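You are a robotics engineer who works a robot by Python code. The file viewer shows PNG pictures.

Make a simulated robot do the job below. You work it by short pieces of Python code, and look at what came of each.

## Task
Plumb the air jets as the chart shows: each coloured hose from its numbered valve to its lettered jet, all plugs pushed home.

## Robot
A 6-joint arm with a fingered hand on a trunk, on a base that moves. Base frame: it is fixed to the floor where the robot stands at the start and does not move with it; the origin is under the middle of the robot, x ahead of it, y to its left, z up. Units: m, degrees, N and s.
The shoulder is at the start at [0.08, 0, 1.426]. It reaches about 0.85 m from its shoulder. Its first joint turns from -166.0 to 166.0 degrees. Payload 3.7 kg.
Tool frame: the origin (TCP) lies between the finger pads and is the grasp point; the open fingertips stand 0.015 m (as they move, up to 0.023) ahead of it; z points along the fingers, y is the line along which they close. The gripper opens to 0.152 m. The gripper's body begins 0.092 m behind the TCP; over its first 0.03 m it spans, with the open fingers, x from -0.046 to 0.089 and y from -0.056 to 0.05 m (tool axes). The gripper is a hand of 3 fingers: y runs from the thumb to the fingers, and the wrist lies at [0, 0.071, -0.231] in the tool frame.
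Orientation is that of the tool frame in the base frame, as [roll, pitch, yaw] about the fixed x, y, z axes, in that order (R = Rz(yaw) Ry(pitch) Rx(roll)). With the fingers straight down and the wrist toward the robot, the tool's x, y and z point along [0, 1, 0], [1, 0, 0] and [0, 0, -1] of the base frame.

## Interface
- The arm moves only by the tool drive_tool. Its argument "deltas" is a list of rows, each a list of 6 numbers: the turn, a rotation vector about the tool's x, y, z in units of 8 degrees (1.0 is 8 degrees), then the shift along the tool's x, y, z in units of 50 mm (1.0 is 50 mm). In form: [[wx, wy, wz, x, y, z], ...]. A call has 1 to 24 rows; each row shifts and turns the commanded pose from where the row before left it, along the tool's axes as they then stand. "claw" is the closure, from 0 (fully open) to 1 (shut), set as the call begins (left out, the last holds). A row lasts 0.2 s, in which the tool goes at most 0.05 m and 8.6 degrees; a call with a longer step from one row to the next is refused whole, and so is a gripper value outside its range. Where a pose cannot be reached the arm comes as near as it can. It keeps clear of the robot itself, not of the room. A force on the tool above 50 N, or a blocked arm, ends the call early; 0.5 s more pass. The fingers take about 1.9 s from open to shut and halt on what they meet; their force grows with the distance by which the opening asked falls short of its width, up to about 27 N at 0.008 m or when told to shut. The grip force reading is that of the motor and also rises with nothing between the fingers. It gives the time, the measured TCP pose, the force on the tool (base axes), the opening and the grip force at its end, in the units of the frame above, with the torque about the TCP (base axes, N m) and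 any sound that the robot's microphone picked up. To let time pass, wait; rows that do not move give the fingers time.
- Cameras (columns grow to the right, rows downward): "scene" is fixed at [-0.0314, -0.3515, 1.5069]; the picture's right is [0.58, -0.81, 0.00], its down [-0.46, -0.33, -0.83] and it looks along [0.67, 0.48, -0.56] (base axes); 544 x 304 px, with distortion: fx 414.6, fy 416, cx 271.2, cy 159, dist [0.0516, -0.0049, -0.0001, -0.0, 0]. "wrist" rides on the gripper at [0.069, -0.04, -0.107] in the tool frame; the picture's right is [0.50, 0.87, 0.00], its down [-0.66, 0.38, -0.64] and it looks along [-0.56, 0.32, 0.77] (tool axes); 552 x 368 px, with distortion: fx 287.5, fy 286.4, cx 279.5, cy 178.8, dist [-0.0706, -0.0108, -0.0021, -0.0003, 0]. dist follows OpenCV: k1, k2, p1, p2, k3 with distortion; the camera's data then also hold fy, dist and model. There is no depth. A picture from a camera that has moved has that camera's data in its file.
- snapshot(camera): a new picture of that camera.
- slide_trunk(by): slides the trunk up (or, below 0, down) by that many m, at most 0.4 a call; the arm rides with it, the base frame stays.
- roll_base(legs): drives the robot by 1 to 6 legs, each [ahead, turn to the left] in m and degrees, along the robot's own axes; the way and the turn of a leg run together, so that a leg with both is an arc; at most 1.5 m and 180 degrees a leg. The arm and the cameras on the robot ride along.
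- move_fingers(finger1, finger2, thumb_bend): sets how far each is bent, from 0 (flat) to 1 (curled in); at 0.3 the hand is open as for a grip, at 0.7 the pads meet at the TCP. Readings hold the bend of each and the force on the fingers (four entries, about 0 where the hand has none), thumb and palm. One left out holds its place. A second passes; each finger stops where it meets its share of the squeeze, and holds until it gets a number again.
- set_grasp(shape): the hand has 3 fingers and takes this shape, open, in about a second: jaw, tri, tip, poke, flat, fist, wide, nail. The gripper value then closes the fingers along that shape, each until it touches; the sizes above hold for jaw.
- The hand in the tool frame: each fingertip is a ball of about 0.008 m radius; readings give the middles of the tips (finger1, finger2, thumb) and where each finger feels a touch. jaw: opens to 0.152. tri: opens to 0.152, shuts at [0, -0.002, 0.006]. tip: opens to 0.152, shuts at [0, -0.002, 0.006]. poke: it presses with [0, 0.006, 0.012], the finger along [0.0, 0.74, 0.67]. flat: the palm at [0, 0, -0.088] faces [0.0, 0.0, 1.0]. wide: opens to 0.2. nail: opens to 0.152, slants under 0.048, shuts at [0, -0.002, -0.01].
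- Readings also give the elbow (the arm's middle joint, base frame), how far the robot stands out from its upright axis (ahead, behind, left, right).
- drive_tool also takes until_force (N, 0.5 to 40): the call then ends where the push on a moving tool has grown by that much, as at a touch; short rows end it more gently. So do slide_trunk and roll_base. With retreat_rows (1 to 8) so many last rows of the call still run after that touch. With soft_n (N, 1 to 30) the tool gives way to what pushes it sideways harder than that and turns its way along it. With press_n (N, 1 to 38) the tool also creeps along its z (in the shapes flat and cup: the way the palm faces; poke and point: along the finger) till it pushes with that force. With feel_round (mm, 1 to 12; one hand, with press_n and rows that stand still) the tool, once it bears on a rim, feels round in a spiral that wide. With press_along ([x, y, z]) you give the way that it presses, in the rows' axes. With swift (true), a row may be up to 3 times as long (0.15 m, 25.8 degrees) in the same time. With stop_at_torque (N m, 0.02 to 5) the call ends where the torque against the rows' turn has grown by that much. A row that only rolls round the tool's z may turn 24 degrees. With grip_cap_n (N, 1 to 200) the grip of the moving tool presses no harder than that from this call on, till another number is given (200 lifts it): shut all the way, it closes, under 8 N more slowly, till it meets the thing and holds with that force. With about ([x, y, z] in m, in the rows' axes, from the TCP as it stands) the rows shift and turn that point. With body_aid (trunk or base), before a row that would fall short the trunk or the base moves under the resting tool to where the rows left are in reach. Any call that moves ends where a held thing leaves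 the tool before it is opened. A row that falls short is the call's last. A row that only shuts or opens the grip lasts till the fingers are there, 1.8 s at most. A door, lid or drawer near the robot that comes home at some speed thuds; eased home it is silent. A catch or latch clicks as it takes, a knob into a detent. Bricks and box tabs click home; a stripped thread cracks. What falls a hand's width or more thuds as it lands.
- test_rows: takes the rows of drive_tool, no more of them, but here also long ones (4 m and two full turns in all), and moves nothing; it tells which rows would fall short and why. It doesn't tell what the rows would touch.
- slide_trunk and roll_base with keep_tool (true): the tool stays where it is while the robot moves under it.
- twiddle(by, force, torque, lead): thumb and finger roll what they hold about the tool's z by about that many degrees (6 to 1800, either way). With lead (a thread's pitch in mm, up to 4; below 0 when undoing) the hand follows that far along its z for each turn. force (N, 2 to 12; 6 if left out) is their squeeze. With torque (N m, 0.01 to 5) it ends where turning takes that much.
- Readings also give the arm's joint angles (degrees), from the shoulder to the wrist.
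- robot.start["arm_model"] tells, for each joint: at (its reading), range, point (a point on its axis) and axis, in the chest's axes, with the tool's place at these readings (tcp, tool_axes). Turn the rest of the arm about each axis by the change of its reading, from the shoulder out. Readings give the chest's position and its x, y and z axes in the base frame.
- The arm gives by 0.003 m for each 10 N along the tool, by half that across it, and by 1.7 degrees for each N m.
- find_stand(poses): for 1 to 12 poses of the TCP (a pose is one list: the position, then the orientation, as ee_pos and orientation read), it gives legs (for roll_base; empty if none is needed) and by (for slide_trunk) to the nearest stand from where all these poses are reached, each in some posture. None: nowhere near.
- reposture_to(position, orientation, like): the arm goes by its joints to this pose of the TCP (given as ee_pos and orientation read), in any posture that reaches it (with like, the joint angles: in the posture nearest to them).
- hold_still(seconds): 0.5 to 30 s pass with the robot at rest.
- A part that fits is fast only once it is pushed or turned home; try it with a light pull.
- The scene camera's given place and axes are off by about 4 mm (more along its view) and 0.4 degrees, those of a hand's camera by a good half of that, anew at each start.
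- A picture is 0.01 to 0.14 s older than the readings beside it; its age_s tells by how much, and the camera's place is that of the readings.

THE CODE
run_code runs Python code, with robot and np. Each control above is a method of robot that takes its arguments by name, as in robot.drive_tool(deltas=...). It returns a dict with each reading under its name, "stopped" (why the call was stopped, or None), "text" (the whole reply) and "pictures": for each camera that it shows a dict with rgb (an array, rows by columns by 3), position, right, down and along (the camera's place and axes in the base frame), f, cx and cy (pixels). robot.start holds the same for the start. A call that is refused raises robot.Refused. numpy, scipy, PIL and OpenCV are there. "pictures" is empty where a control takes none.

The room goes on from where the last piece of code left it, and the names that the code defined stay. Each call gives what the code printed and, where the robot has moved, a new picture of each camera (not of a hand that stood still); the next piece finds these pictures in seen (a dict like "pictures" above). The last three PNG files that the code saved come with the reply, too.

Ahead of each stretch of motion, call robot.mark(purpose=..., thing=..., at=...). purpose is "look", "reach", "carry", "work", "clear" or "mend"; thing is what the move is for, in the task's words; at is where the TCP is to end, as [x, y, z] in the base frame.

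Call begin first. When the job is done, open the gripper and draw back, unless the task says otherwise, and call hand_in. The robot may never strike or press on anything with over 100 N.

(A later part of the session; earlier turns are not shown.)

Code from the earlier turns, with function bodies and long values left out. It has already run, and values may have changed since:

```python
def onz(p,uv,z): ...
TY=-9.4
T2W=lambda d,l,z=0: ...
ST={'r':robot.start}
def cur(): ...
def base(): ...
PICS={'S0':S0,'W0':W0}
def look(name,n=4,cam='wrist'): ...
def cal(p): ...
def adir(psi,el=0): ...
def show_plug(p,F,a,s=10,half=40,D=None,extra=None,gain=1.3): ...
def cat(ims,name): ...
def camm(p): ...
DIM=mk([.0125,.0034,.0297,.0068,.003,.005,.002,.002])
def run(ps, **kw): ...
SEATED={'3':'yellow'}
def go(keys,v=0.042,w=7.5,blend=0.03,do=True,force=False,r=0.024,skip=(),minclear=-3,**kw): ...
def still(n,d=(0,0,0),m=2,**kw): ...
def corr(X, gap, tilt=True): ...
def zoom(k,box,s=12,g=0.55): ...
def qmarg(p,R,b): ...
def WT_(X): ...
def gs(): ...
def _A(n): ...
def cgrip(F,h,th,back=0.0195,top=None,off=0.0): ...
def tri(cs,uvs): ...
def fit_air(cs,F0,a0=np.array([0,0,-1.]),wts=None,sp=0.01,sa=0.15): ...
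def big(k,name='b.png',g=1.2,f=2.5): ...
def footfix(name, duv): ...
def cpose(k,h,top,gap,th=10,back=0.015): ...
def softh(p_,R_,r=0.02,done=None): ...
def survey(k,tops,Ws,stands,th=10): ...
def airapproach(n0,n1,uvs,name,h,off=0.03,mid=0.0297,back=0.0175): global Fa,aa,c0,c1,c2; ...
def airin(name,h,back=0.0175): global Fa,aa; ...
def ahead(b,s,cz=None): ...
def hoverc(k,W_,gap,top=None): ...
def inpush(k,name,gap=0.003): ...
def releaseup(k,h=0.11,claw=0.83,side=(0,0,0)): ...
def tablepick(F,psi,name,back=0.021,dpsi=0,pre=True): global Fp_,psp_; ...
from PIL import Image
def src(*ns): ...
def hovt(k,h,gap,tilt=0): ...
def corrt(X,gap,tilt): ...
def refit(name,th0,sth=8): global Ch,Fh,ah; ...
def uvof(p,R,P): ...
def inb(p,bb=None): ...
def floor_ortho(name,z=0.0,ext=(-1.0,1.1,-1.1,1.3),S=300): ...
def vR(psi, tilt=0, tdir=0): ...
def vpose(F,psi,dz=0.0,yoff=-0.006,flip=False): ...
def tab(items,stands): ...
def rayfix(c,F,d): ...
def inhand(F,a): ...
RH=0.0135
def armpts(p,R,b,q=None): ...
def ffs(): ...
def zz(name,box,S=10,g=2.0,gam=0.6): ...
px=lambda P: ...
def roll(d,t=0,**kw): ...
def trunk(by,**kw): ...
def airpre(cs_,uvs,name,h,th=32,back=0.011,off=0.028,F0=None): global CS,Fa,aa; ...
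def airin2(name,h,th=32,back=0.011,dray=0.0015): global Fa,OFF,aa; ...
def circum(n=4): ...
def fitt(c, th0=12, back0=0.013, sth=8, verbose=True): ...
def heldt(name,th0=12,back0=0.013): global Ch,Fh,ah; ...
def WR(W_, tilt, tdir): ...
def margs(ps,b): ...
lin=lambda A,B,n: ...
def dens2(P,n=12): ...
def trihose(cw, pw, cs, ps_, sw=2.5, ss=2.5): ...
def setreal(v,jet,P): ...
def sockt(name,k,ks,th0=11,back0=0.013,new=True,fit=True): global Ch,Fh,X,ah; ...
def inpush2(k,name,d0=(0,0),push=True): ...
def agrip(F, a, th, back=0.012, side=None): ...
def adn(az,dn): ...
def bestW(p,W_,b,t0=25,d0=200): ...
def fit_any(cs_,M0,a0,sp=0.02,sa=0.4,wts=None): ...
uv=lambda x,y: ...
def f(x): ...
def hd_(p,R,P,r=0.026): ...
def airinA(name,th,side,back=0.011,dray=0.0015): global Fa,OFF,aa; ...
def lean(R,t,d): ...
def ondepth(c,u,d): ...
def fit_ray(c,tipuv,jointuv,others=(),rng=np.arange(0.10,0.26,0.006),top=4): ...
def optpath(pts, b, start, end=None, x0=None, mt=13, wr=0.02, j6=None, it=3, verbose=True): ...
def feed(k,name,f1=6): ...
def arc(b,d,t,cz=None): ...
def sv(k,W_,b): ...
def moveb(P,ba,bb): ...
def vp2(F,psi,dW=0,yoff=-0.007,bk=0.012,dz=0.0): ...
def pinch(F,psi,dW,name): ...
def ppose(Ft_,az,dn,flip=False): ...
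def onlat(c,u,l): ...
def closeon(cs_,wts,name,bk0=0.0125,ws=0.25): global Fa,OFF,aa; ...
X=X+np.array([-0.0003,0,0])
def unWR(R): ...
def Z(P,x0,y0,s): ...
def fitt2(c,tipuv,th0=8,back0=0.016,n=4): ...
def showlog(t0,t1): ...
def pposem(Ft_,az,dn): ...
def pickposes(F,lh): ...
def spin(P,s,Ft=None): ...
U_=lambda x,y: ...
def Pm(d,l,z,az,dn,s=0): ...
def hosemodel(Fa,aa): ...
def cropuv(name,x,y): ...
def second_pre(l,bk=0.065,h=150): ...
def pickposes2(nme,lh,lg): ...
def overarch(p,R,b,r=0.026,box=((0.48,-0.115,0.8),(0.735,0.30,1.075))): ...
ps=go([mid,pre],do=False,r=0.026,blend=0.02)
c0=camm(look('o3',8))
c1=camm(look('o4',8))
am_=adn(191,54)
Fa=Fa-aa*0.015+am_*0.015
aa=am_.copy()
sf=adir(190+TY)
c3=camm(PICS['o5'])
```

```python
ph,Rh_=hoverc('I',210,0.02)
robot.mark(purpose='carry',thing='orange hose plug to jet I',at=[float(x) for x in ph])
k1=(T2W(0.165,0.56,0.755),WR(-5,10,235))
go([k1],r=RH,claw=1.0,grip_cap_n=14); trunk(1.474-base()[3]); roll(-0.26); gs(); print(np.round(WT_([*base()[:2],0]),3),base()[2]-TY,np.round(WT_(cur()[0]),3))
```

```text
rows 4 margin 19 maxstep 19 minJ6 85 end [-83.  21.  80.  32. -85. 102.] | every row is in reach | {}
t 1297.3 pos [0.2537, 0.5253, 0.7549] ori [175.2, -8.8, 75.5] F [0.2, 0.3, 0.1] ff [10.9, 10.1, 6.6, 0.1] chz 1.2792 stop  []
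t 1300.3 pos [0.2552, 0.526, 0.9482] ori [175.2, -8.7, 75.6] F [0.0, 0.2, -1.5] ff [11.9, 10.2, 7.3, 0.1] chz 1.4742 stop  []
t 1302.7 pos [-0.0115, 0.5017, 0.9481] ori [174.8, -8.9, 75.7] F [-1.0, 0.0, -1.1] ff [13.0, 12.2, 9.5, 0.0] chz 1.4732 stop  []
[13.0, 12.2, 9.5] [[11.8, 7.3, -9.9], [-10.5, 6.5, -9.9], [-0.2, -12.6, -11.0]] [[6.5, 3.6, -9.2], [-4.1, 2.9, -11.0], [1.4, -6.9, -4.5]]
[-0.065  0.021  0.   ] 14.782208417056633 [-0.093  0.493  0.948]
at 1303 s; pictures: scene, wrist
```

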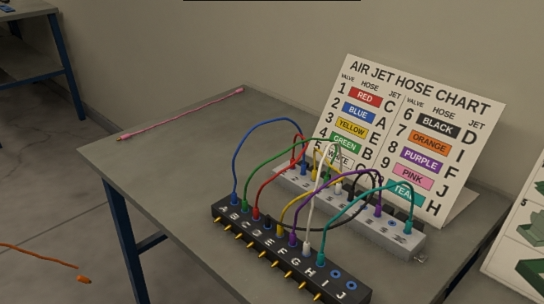

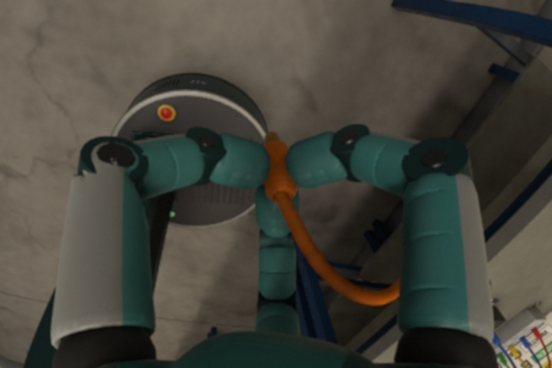

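```python
c=camm(look('o7',6)); Fh,ah,Ch=fitt(c,11,0.0135)
ph,Rh_=hoverc('I',210,0.02); pre=(ph+T2W(-0.025,-0.055,0.01),Rh_); b0=base()
ks=optpath([(0.09,0.45,0.96),(0.25,0.28,0.97),(0.35,0.06,0.965),(0.41,-0.09,0.95)],b0,ST['cmd'],pre,x0=[(-54,-7,-7),(-100,-4,0),(-130,1,4),(-143,6,6)],j6=1)
go(ks+[(ph,Rh_)],r=RH,v=0.036); gs(); sockt('oI0','I',['I','J'],10,0.0135)
```

```text
centre [ 1.1 -0.1 -9.2] back 15.1 theta 6.3 ntilt -1.2 off 0.2 0.7 sc 1.79 tip [ 0.7 -3.1 23.9]
[[-50.0, -7.0, -5.0], [-90.0, -5.0, 1.0], [-119.0, -0.0, 4.0], [-137.0, 4.0, 5.0]]
rows 29 margin 22 maxstep 10 minJ6 66 end [ 29.  29.  62.  24. -66. 130.] | every row is in reach | {'plugs': (26, 'th')}
t 1312.0 pos [0.3097, 0.1767, 0.9685] ori [178.9, -3.8, -16.2] F [0.3, -0.7, -0.3] ff [12.6, 11.9, 9.5, 0.1] chz 1.4737 stop  []
t 1315.3 pos [0.4838, -0.1371, 0.9205] ori [173.5, -1.3, -69.2] F [-0.1, -0.4, 0.4] ff [12.5, 11.7, 9.6, 0.0] chz 1.4737 stop  []
[12.5, 11.7, 9.6] [[11.8, 7.3, -9.9], [-8.9, 5.4, -10.2], [0.0, -12.9, -10.1]] [[7.5, 4.6, -9.5], [-4.7, 3.7, -10.4], [0.8, -7.0, -5.2]]
centre [ 1.2  0.1 -8.5] back 14.8 theta 5.9 ntilt -0.3 off 0.0 0.4 sc 1.98 tip [ 1.1 -2.8 23.6]
row [ 1.6 -0.5  0.2] 0.9
tip rel [ 2.1 -2.3 21.2] tilt 1.1
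at 1315 s; pictures: scene, wrist, a.png
```

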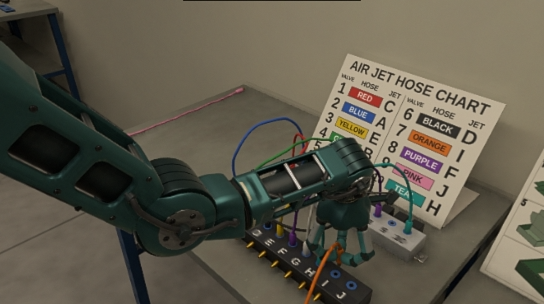

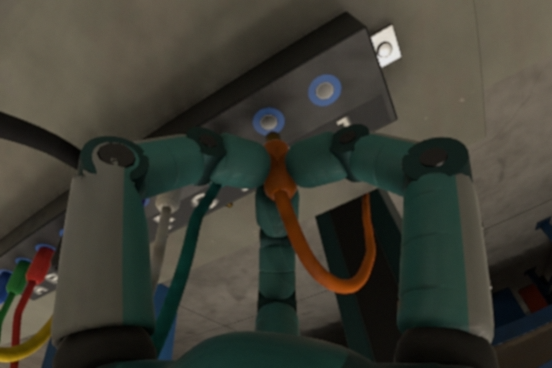

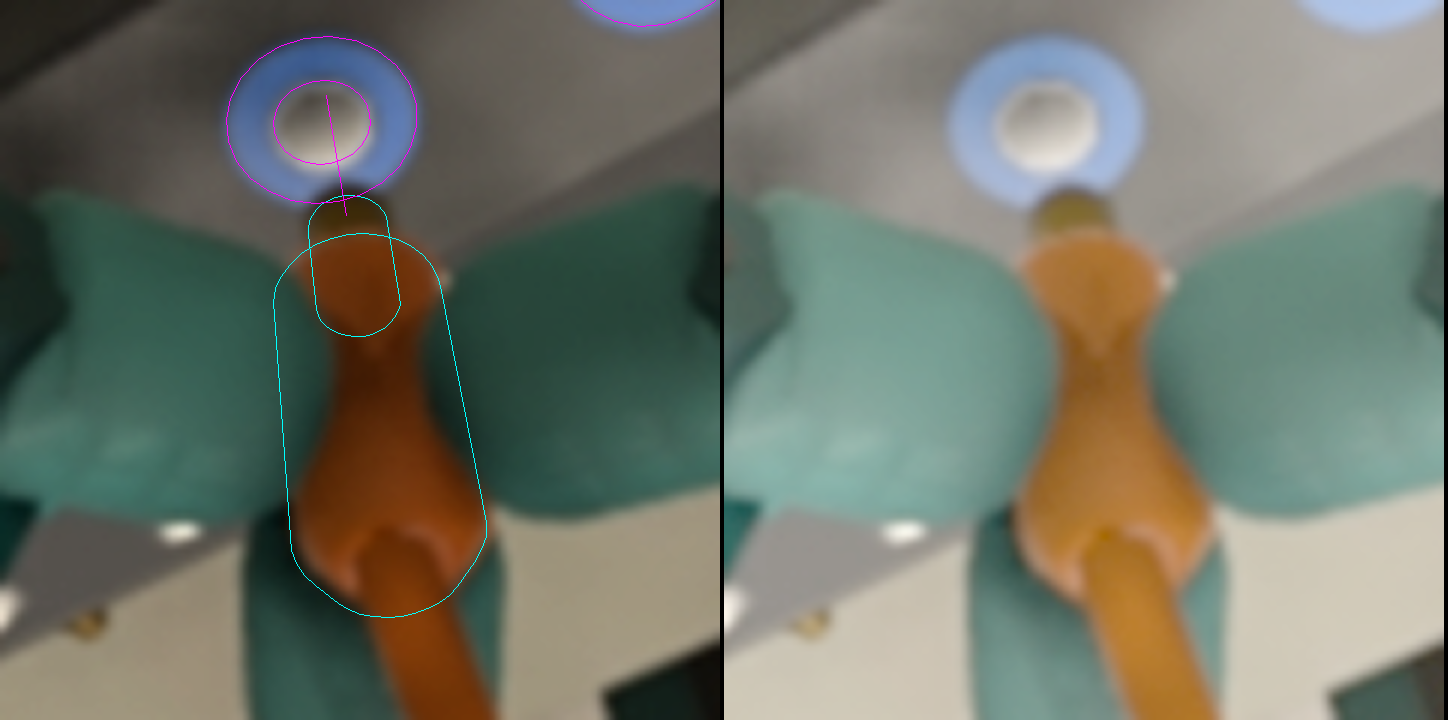

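```python
go([corr(X,0.003)],v=0.008,w=4,r=RH); gs(); sockt('oI1','I',['I','J'],fit=False)
```

```text
rows 4 margin 42 maxstep 2 minJ6 63 end [ 30.  29.  58.  26. -63. 128.] | every row is in reach | {'jets': (26, 'th'), 'plugs': (15, 'th')}
t 1317.6 pos [0.4815, -0.1327, 0.9018] ori [173.9, -0.6, -69.2] F [-0.2, -1.1, -0.1] ff [12.5, 11.8, 9.8, 0.0] chz 1.4737 stop  []
[12.5, 11.8, 9.8] [[11.8, 7.3, -9.9], [-8.9, 5.4, -10.2], [0.0, -12.9, -10.1]] [[7.0, 3.8, -9.0], [-5.2, 3.0, -10.0], [0.4, -6.5, -6.6]]
row [2.1 0.4 0. ] 0.78
tip rel [-0.6  1.5  2.6] tilt 0.3
at 1318 s; pictures: scene, wrist, a.png
```

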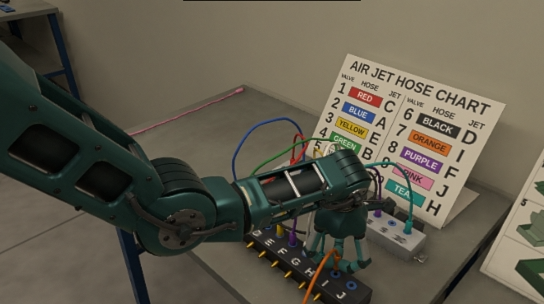

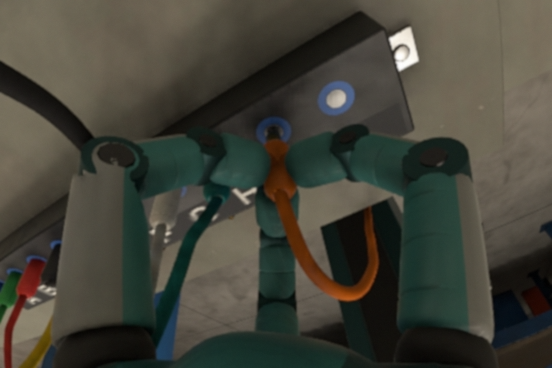

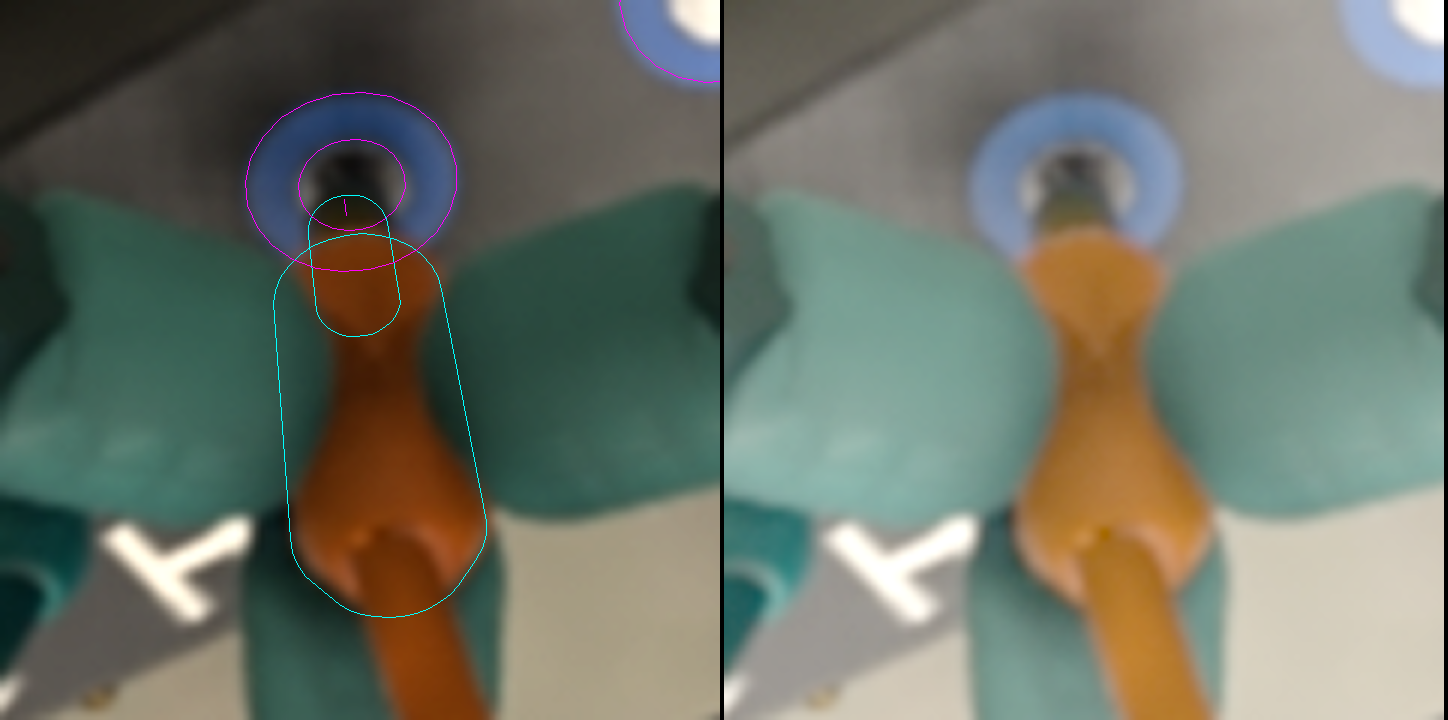

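```python
robot.mark(purpose='work',thing='push orange plug home in jet I',at=[float(x) for x in cur()[0]-[0,0,0.016]])
sn=inpush2('I','oI2',(0.0003,-0.0010))
```

```text
t 1319.8 pos [0.4807, -0.134, 0.894] ori [173.9, -0.5, -69.2] F [-1.3, 2.4, 0.6] ff [12.3, 13.6, 10.1, 0.0] chz 1.4743 stop stopped in row 6: the force on the tool changed by as much a []
tip depth -5.2
t 1321.8 pos [0.481, -0.1344, 0.8826] ori [174.3, -0.8, -69.3] F [-4.8, 3.9, 17.4] ff [26.1, 28.2, 25.9, 0.1] chz 1.4732 stop  ['heard: snap']
[26.1, 28.2, 25.9] [[12.1, 7.6, -11.2], [-9.7, 5.8, -11.0], [-0.4, -12.4, -11.2]] [[7.0, 2.5, -7.3], [-4.7, 2.7, -5.1], [1.0, -6.8, -5.5]]
True
tip rel [ -0.9  -0.3 -16.6] tilt 0.5
at 1322 s; pictures: scene, wrist, a.png
```

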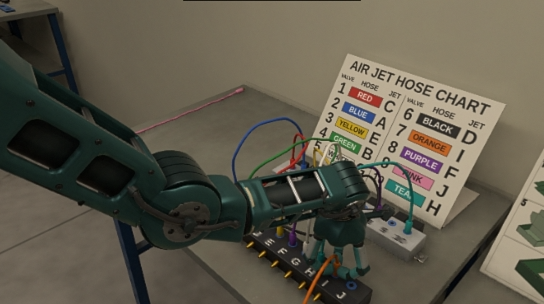

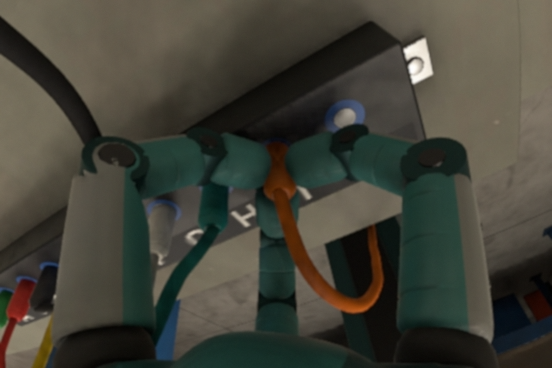

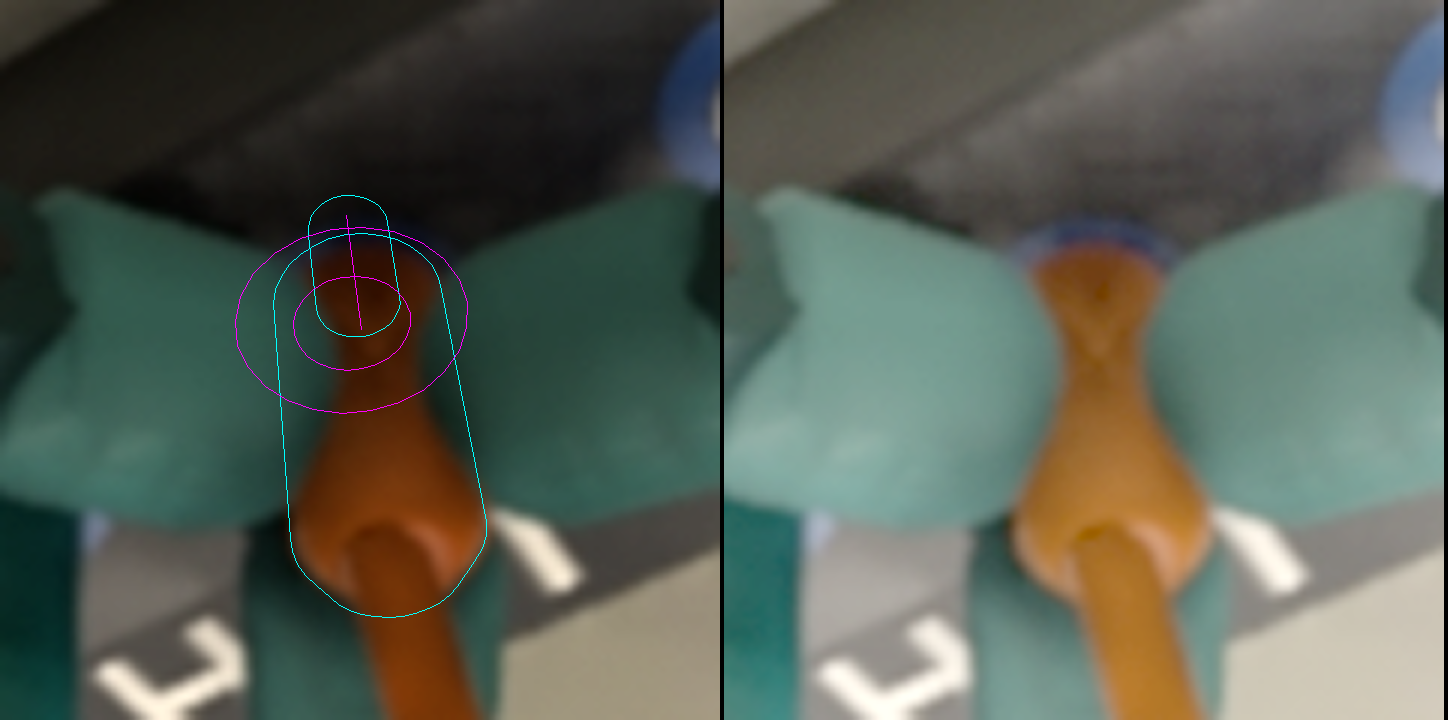

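```python
SEATED['I']='orange'
robot.mark(purpose='clear',thing='orange hose plug in jet I',at=[float(x) for x in T2W(0.495,-0.075,0.968)])
still(2,(0,0,0.005)); still(4,(0,0,0.010),m=4,claw=0.79); pc,Rc_=ST['cmd']
go([(pc+T2W(0.001,-0.002,0.03),Rc_),(pc+T2W(0.0,-0.018,0.075),Rc_)],v=0.02,r=0.024,blend=0.01,until_force=4,skip=('I',),minclear=-8); gs(); look('oI3',6); look('oI3s',8,'scene'); big('oI3','a.png',g=1.5); Image.fromarray(zoom('oI3s',(275,150,425,304),6,0.6)).save('b.png')
```

```text
t 1322.5 pos [0.4809, -0.1344, 0.8827] ori [174.1, -0.6, -69.1] F [-3.8, 3.2, 8.9] ff [25.5, 26.9, 24.4, 0.0] chz 1.4738 stop  []
t 1323.6 pos [0.4804, -0.1344, 0.8917] ori [173.9, -0.6, -69.1] F [-0.3, -0.6, 0.2] ff [0.0, 0.0, 0.0, 0.0] chz 1.4732 stop  []
rows 6 margin 38 maxstep 4 minJ6 60 end [ 32.  29.  71.  25. -77. 132.] | every row is in reach | {'jets': (24, 'th'), 'plugs': (16, 'th')}
t 1327.2 pos [0.479, -0.1511, 0.9677] ori [173.8, -0.6, -69.2] F [0.2, -0.1, -0.7] ff [0.0, 0.0, 0.1, 0.0] chz 1.4732 stop  []
[0.0, 0.0, 0.1] [[22.2, 12.0, -9.9], [-22.5, 12.6, -10.0], [-0.2, -23.8, -9.1]] []
at 1327 s; pictures: scene, wrist, a.png, b.png
```

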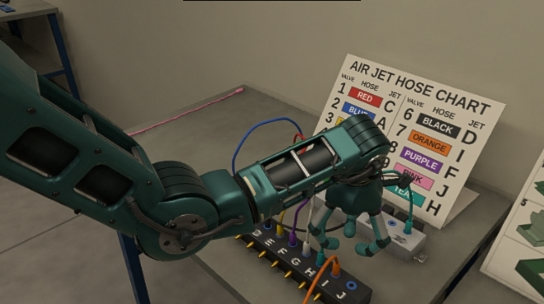

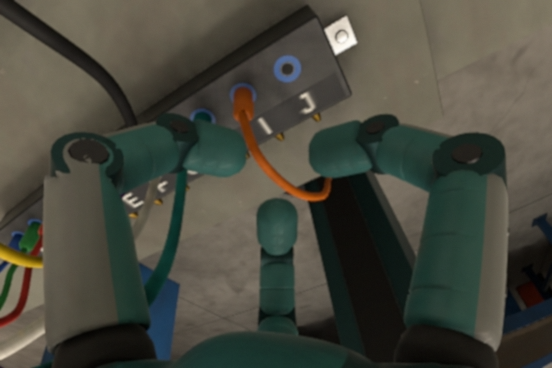

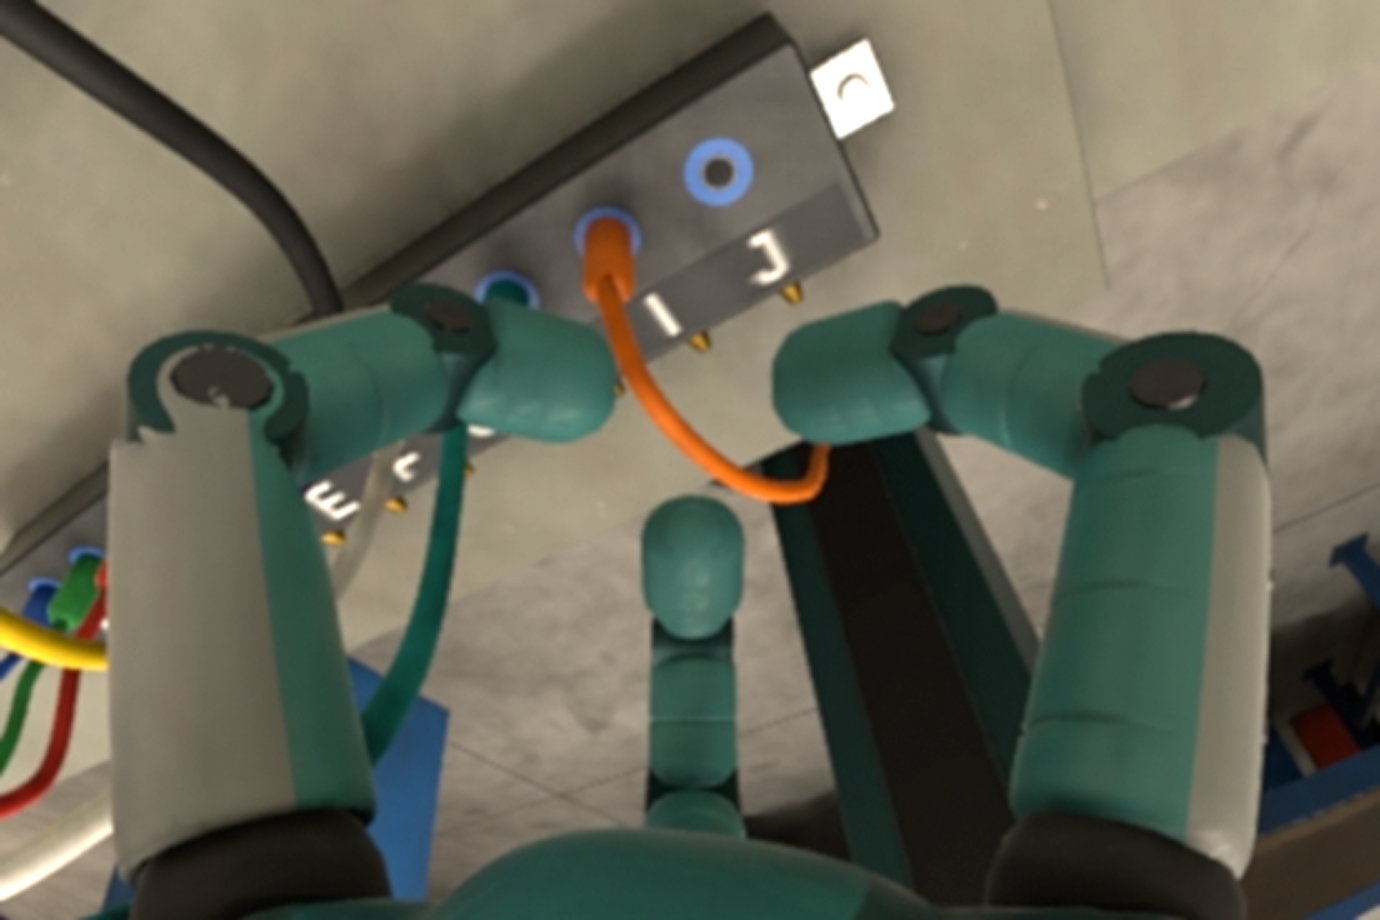

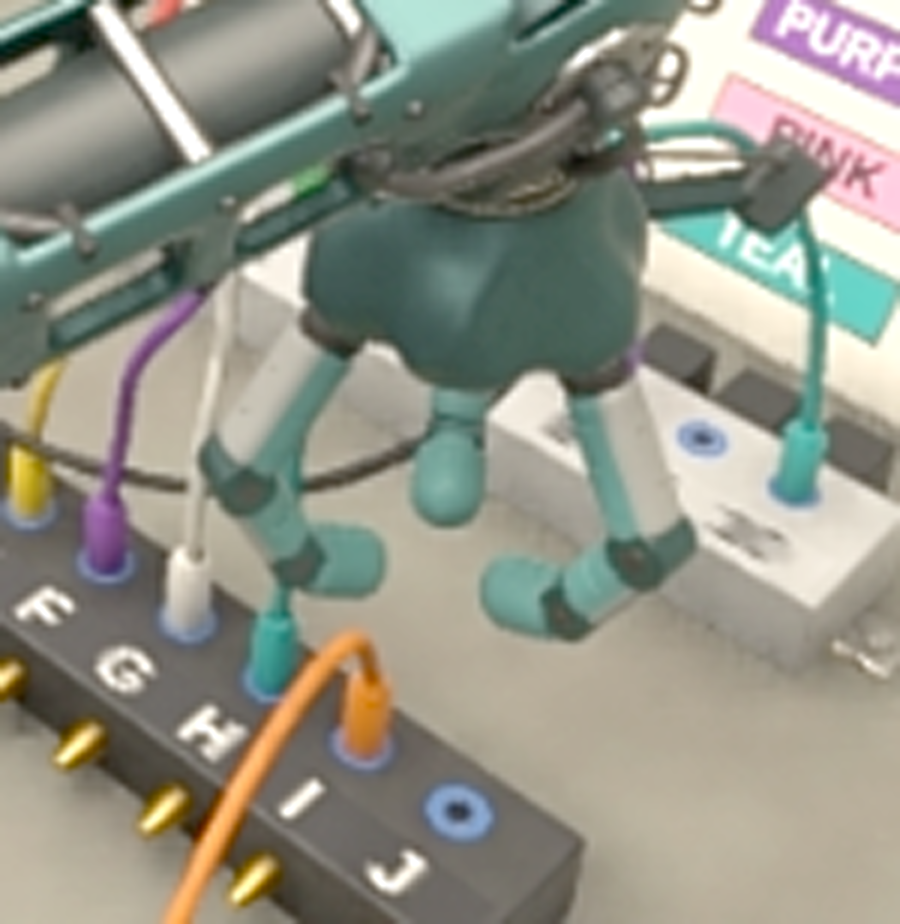

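```python
cs=cal(PICS['oI3s']); e_=WT_(onz(cs,np.array([275+178/6,150+918/6]),0.895)); print(np.round(e_,3))
l_=e_[1]-0.006; F0,pre=second_pre(l_); b0=base(); print(np.round(WT_(pre[0]),3),qmarg(*pre,b0)[0])
ks=[(T2W(0.425,l_-0.025,0.985),WR(-138,8,70)),(T2W(0.32,l_+0.015,0.96),WR(-100,22,105)),(T2W(0.272,l_+0.03,0.88),WR(-62,29,125)),pre]
robot.mark(purpose='reach',thing='orange hose free plug',at=[float(x) for x in cgrip(F0,150,30,0.012)[0]])
go(ks,r=0.026,claw=0.78); c0=camm(look('oq0',8)); look('oq0s',10,'scene'); trunk(-0.215); c1=camm(look('oq1',8)); big('oq0','a.png'); big('oq1','b.png')
```

```text
[ 0.394 -0.067  0.895]
[ 0.264 -0.042  0.809] 5.890987138735881
rows 18 margin 11 maxstep 11 minJ6 77 end [ 30. -12.  90.   2. -88.  14.] | every row is in reach | {'table': (39, 'f1')}
t 1331.2 pos [0.257, -0.0857, 0.8086] ori [150.1, 0.4, 50.8] F [0.2, -0.2, -0.5] ff [0.0, 0.0, 0.0, 0.0] chz 1.4732 stop  []
t 1334.3 pos [0.2568, -0.0854, 0.5943] ori [150.0, 0.4, 50.6] F [-0.4, 0.4, 0.6] ff [0.0, 0.1, 0.0, 0.0] chz 1.2616 stop  []
at 1334 s; pictures: scene, wrist, a.png, b.png
```

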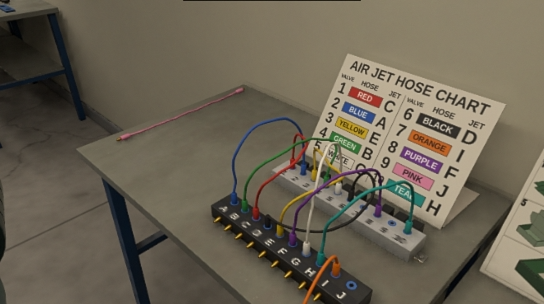

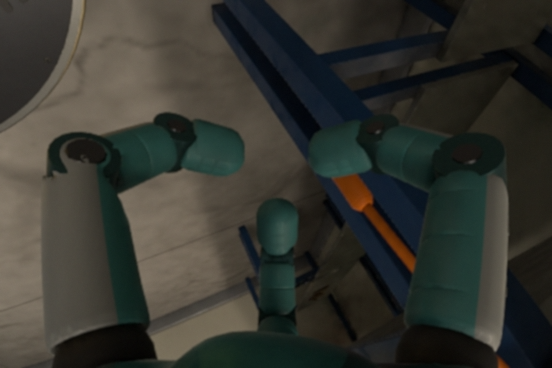

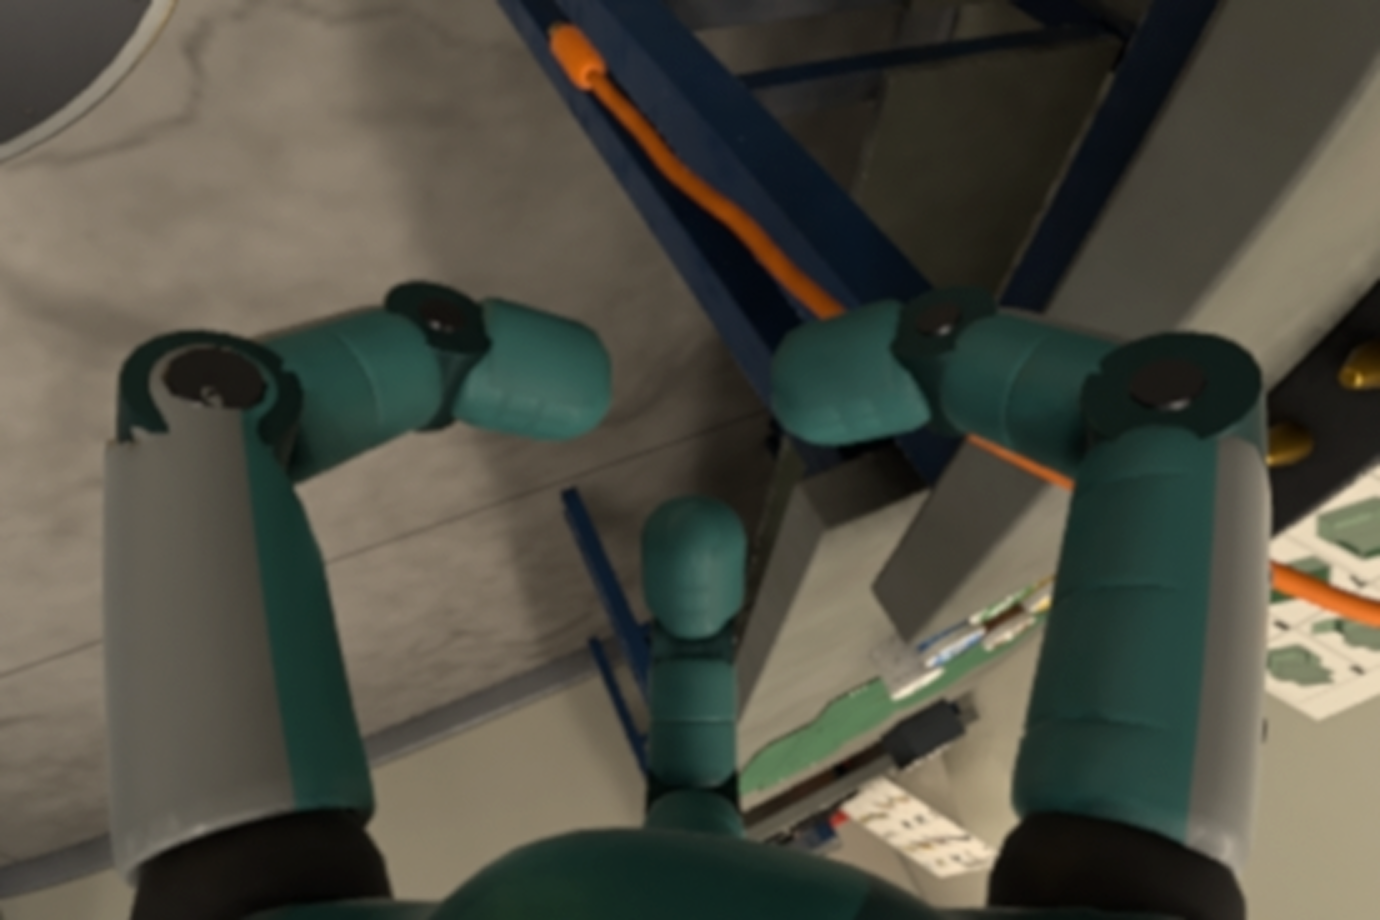

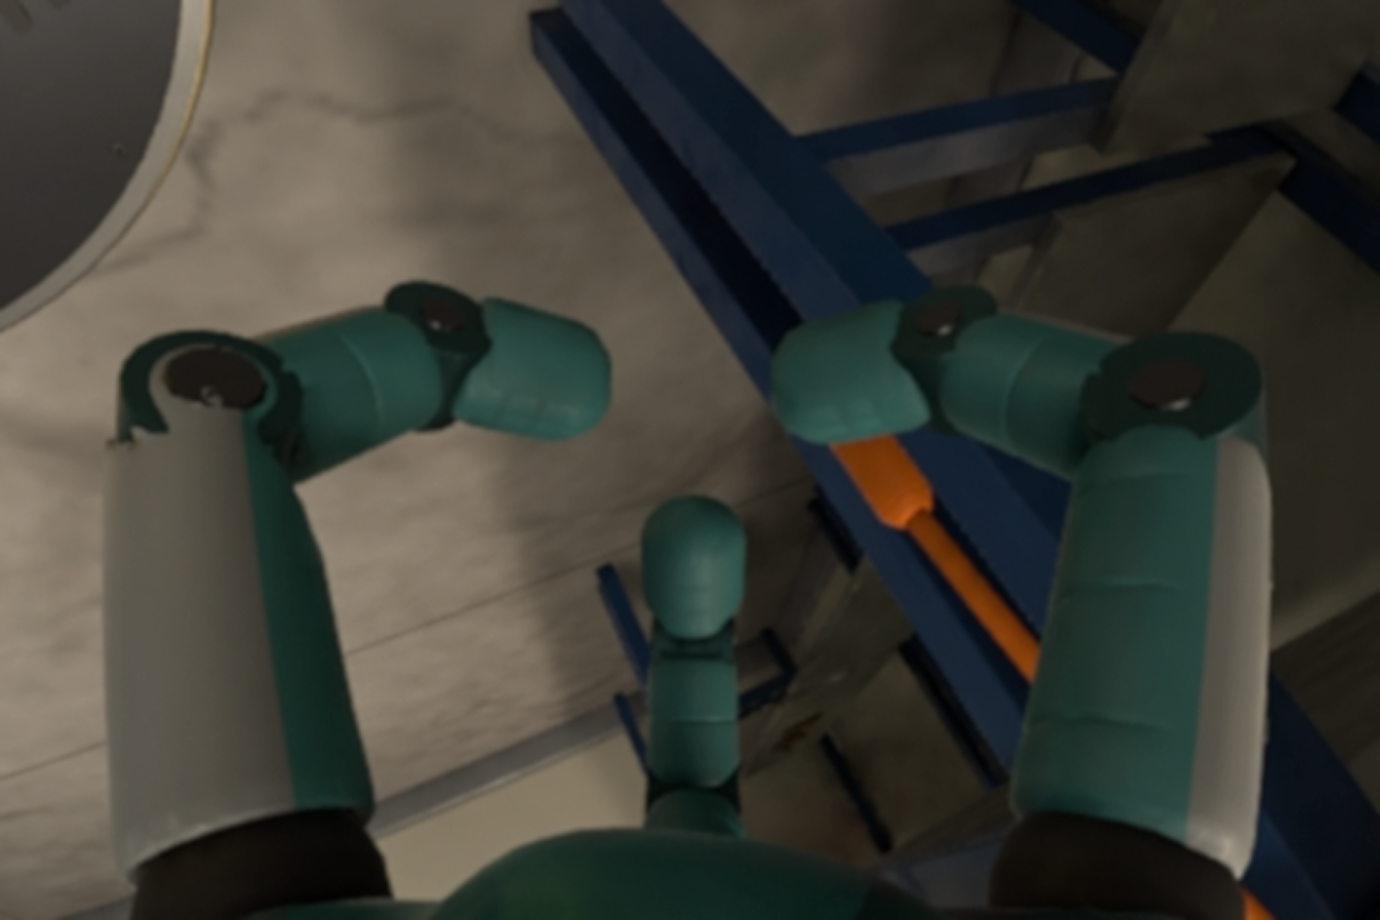

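```python
uvs=[uv(592,75),uv(913,515)]
M=tri([c0,c1],uvs); Ft_,at_=fit_air([c0,c1],M-[0,0,DIM['L']],sp=0.006); print(np.round(WT_(M),3),np.round((Ft_-at_*DIM['L']-M)*1e3,1))
if np.linalg.norm(Ft_-at_*DIM['L']-M)<0.008:
    airpre([c0,c1],uvs,'oq2',150,th=30,back=0.014)
else:
    cat([show_plug(c,Ft_,at_,s=5,half=45,gain=1.7) for c in (c0,c1)],'a.png')
```

```text
F [ 0.3161 -0.0775  0.5867] axis [-0.05  0.03 -1.  ] sc [np.float64(2.34), np.float64(1.62)]
[ 0.317 -0.077  0.617] [ 0.6 -1.3  0. ]
tri [ 0.3169 -0.0773  0.6174] [array([-0.1,  0.1]), array([ 0.1, -0.1])]
F [ 0.3161 -0.0775  0.5867] axis [-0.05  0.03 -1.  ] sc [np.float64(2.34), np.float64(1.62)]
17 {'table': (22, 'wrist')}
rows 2 margin 26 maxstep 4 minJ6 87 end [ 33.  -6.  85.   2. -88.  11.] | every row is in reach | {}
t 1335.2 pos [0.2787, -0.1139, 0.5965] ori [149.9, -0.1, 50.7] F [-0.2, 0.1, 0.5] ff [0.0, 0.0, 0.0, 0.1] chz 1.2615 stop  []
F [ 0.3182 -0.0811  0.5851] axis [-0.01  0.01 -1.  ] sc [np.float64(2.25)]
F [ 0.3172 -0.0787  0.5862] axis [ 0.01 -0.   -1.  ] sc [np.float64(2.28), np.float64(1.6), np.float64(2.22)]
at 1335 s; pictures: scene, wrist, a.png
```

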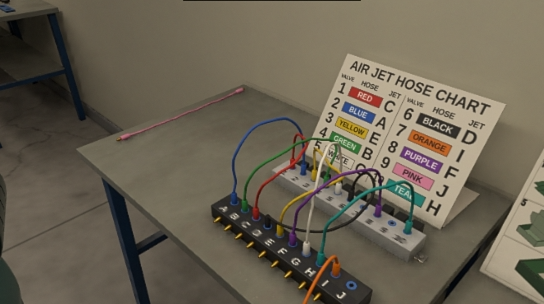

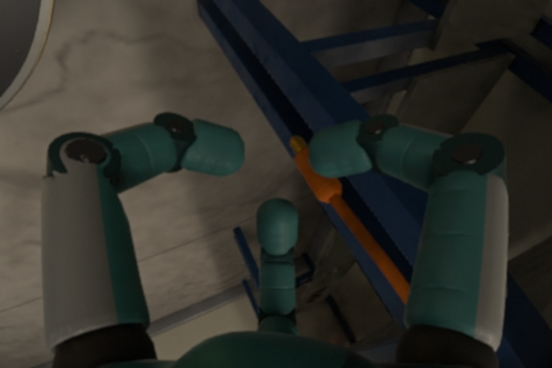

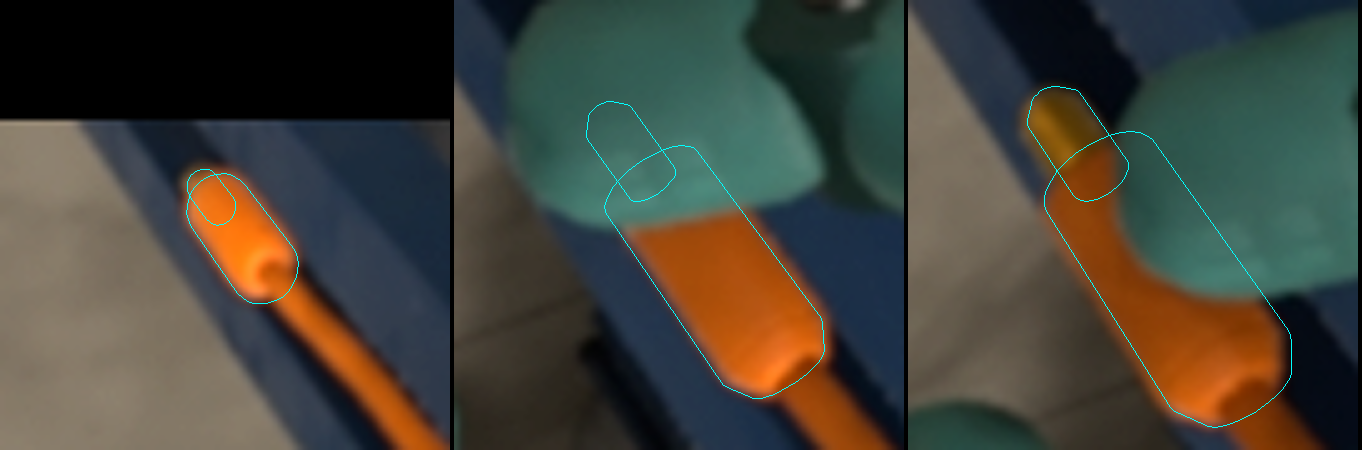

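```python
Fm_,am_=Fa.copy(),aa.copy()
airin2('oq3',150,th=32,back=0.0145,dray=0)
```

```text
rows 4 margin 27 maxstep 1 minJ6 86 end [ 34.  -3.  81.   1. -86.  10.] | every row is in reach | {'table': (28, 'wrist')}
t 1336.3 pos [0.3003, -0.1325, 0.5973] ori [148.3, -0.1, 50.6] F [-0.5, -0.4, 0.2] ff [0.0, 0.1, 0.1, 0.1] chz 1.2615 stop  []
F [ 0.3172 -0.0824  0.5853] axis [ 0.01  0.02 -1.  ] sc [np.float64(2.33)]
back 15.1 off [-1.3  2.   1.3] [ 0.02 -0.53  0.85]
to move [ 1.4 -2.3 -0.7]
at 1336 s; pictures: scene, wrist, a.png
```

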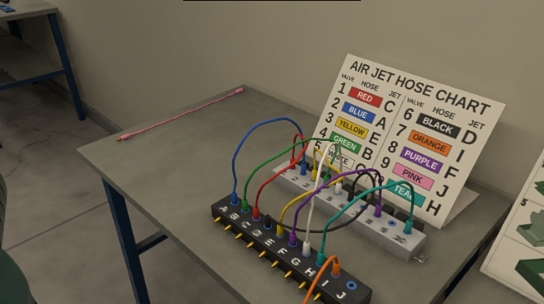

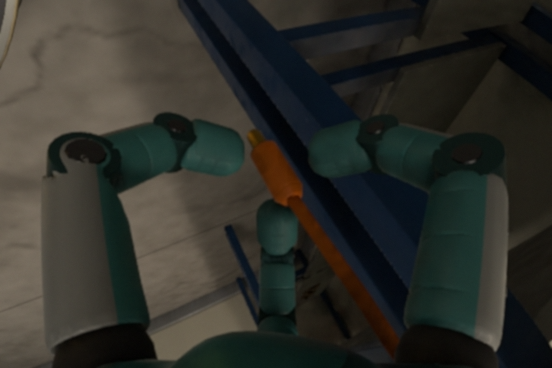

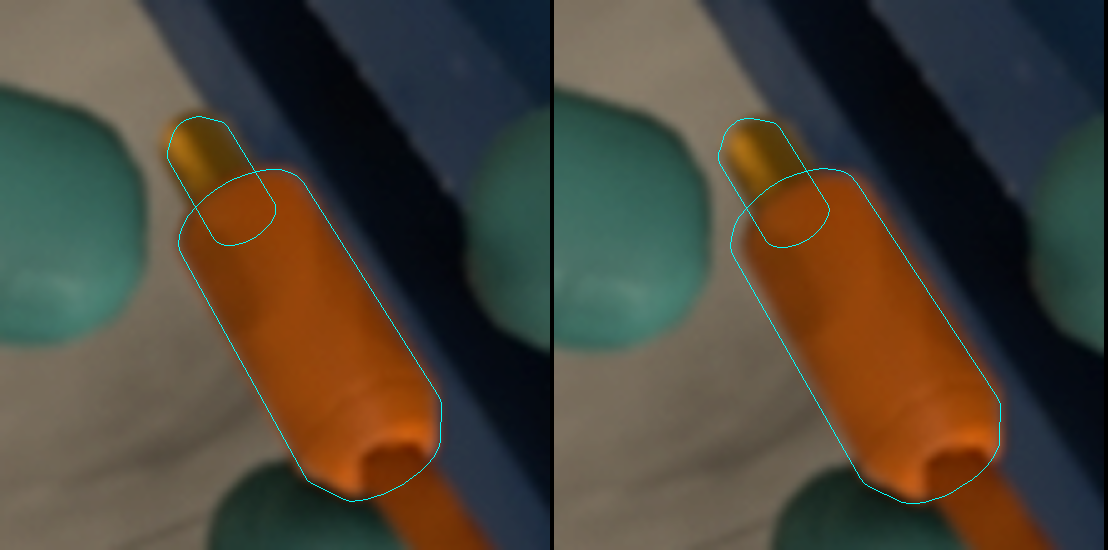

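```python
c3=camm(PICS['oq3']); closeon([c0,c1,CS[-1],c3],[0.4,0.3,0.6,1],'oq4',bk0=0.0148,ws=0.25)
```

```text
F [ 0.3164 -0.0794  0.587 ] az -77 dn 88 sc [np.float64(2.22), np.float64(1.37), np.float64(2.15), np.float64(2.19)]
back 13.9 off [1.  0.3 0.2] [-0.03 -0.51  0.86]
move [0.8 0.8 0.9]
t 1339.0 pos [0.3013, -0.1321, 0.5978] ori [148.3, -0.1, 50.6] F [0.6, -0.1, -0.2] ff [9.0, 8.9, 4.3, 0.0] chz 1.2615 stop  ['mean force: [-0.18, 0.17, -0.2]']
[9.0, 8.9, 4.3] [[10.9, 5.9, -10.6], [-11.8, 7.1, -11.1], [0.0, -12.8, -10.5]] [[5.9, 5.3, -9.9], [-6.6, 5.2, -10.0], [-2.4, -7.3, -4.0]]
centre [-0.3  0.4 -8. ] back 13.7 theta 13.9 ntilt -3.5 off 0.4 0.7 sc 2.00 tip [-1.8 -6.3 21.8]
at 1339 s; pictures: scene, wrist, a.png
```

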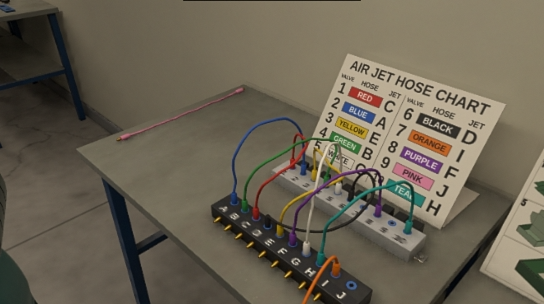

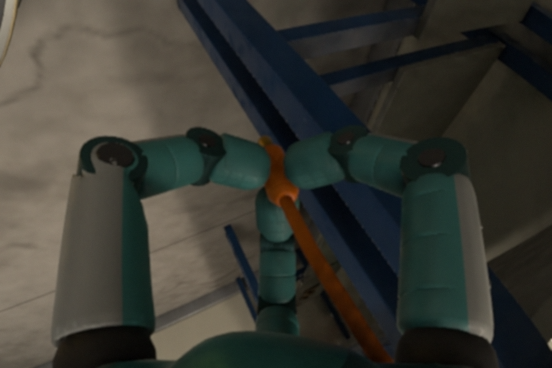

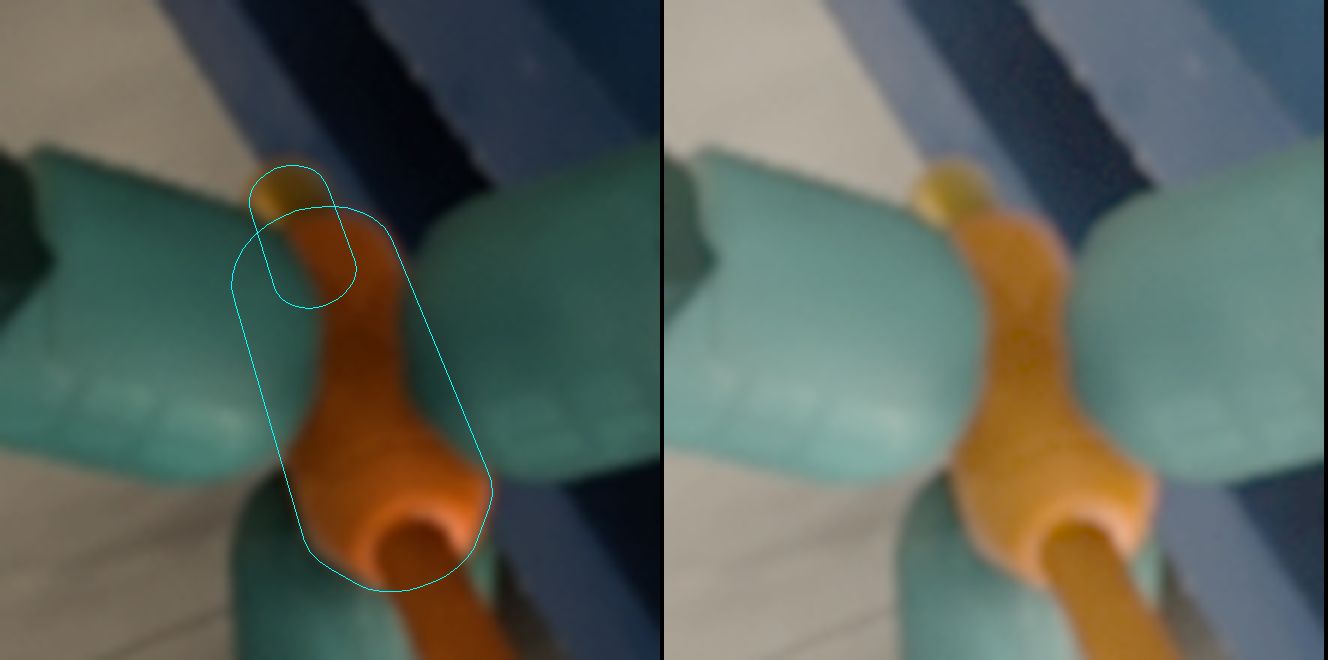

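```python
ph,Rh_=hoverc('7',120,0.02)
robot.mark(purpose='carry',thing='orange hose plug to valve 7',at=[float(x) for x in ph])
k1=(T2W(0.285,-0.09,0.65),WR(-20,30,160))
go([k1],r=RH,claw=1.0,grip_cap_n=14); trunk(1.474-base()[3])
go([(T2W(0.305,-0.145,0.965),WR(40,34,196)),(T2W(0.355,-0.195,1.08),WR(97,28,188))],r=RH); gs()
cw=camm(look('ow1',8)); big('ow1','a.png'); Image.fromarray(zoom('oq0s',(285,130,425,275),7,0.8)).save('b.png')
```

```text
rows 2 margin 15 maxstep 9 minJ6 86 end [  42.   -8.   99.   -1. -100.   -7.] | every row is in reach | {}
t 1340.0 pos [0.2646, -0.1367, 0.6491] ori [150.1, -0.2, 60.7] F [-0.3, -0.3, 0.0] ff [11.7, 12.4, 6.7, 0.0] chz 1.2615 stop  []
t 1343.2 pos [0.2651, -0.1371, 0.8613] ori [150.0, -0.3, 60.6] F [0.8, 0.4, 0.0] ff [12.2, 13.1, 6.7, 0.0] chz 1.4706 stop  []
rows 17 margin 12 maxstep 9 minJ6 86 end [  54.    6.  126.  -11.  -86. -129.] | every row is in reach | {}
t 1347.1 pos [0.3202, -0.25, 1.0807] ori [179.4, 28.0, 177.8] F [0.1, -0.6, 0.1] ff [12.2, 13.7, 6.5, 0.1] chz 1.4707 stop  []
[12.2, 13.7, 6.5] [[10.9, 5.9, -10.6], [-11.8, 7.1, -11.1], [0.1, -12.1, -10.4]] [[5.9, 5.7, -10.9], [-7.0, 4.6, -10.4], [0.0, -7.2, -5.3]]
at 1347 s; pictures: scene, wrist, a.png, b.png
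```

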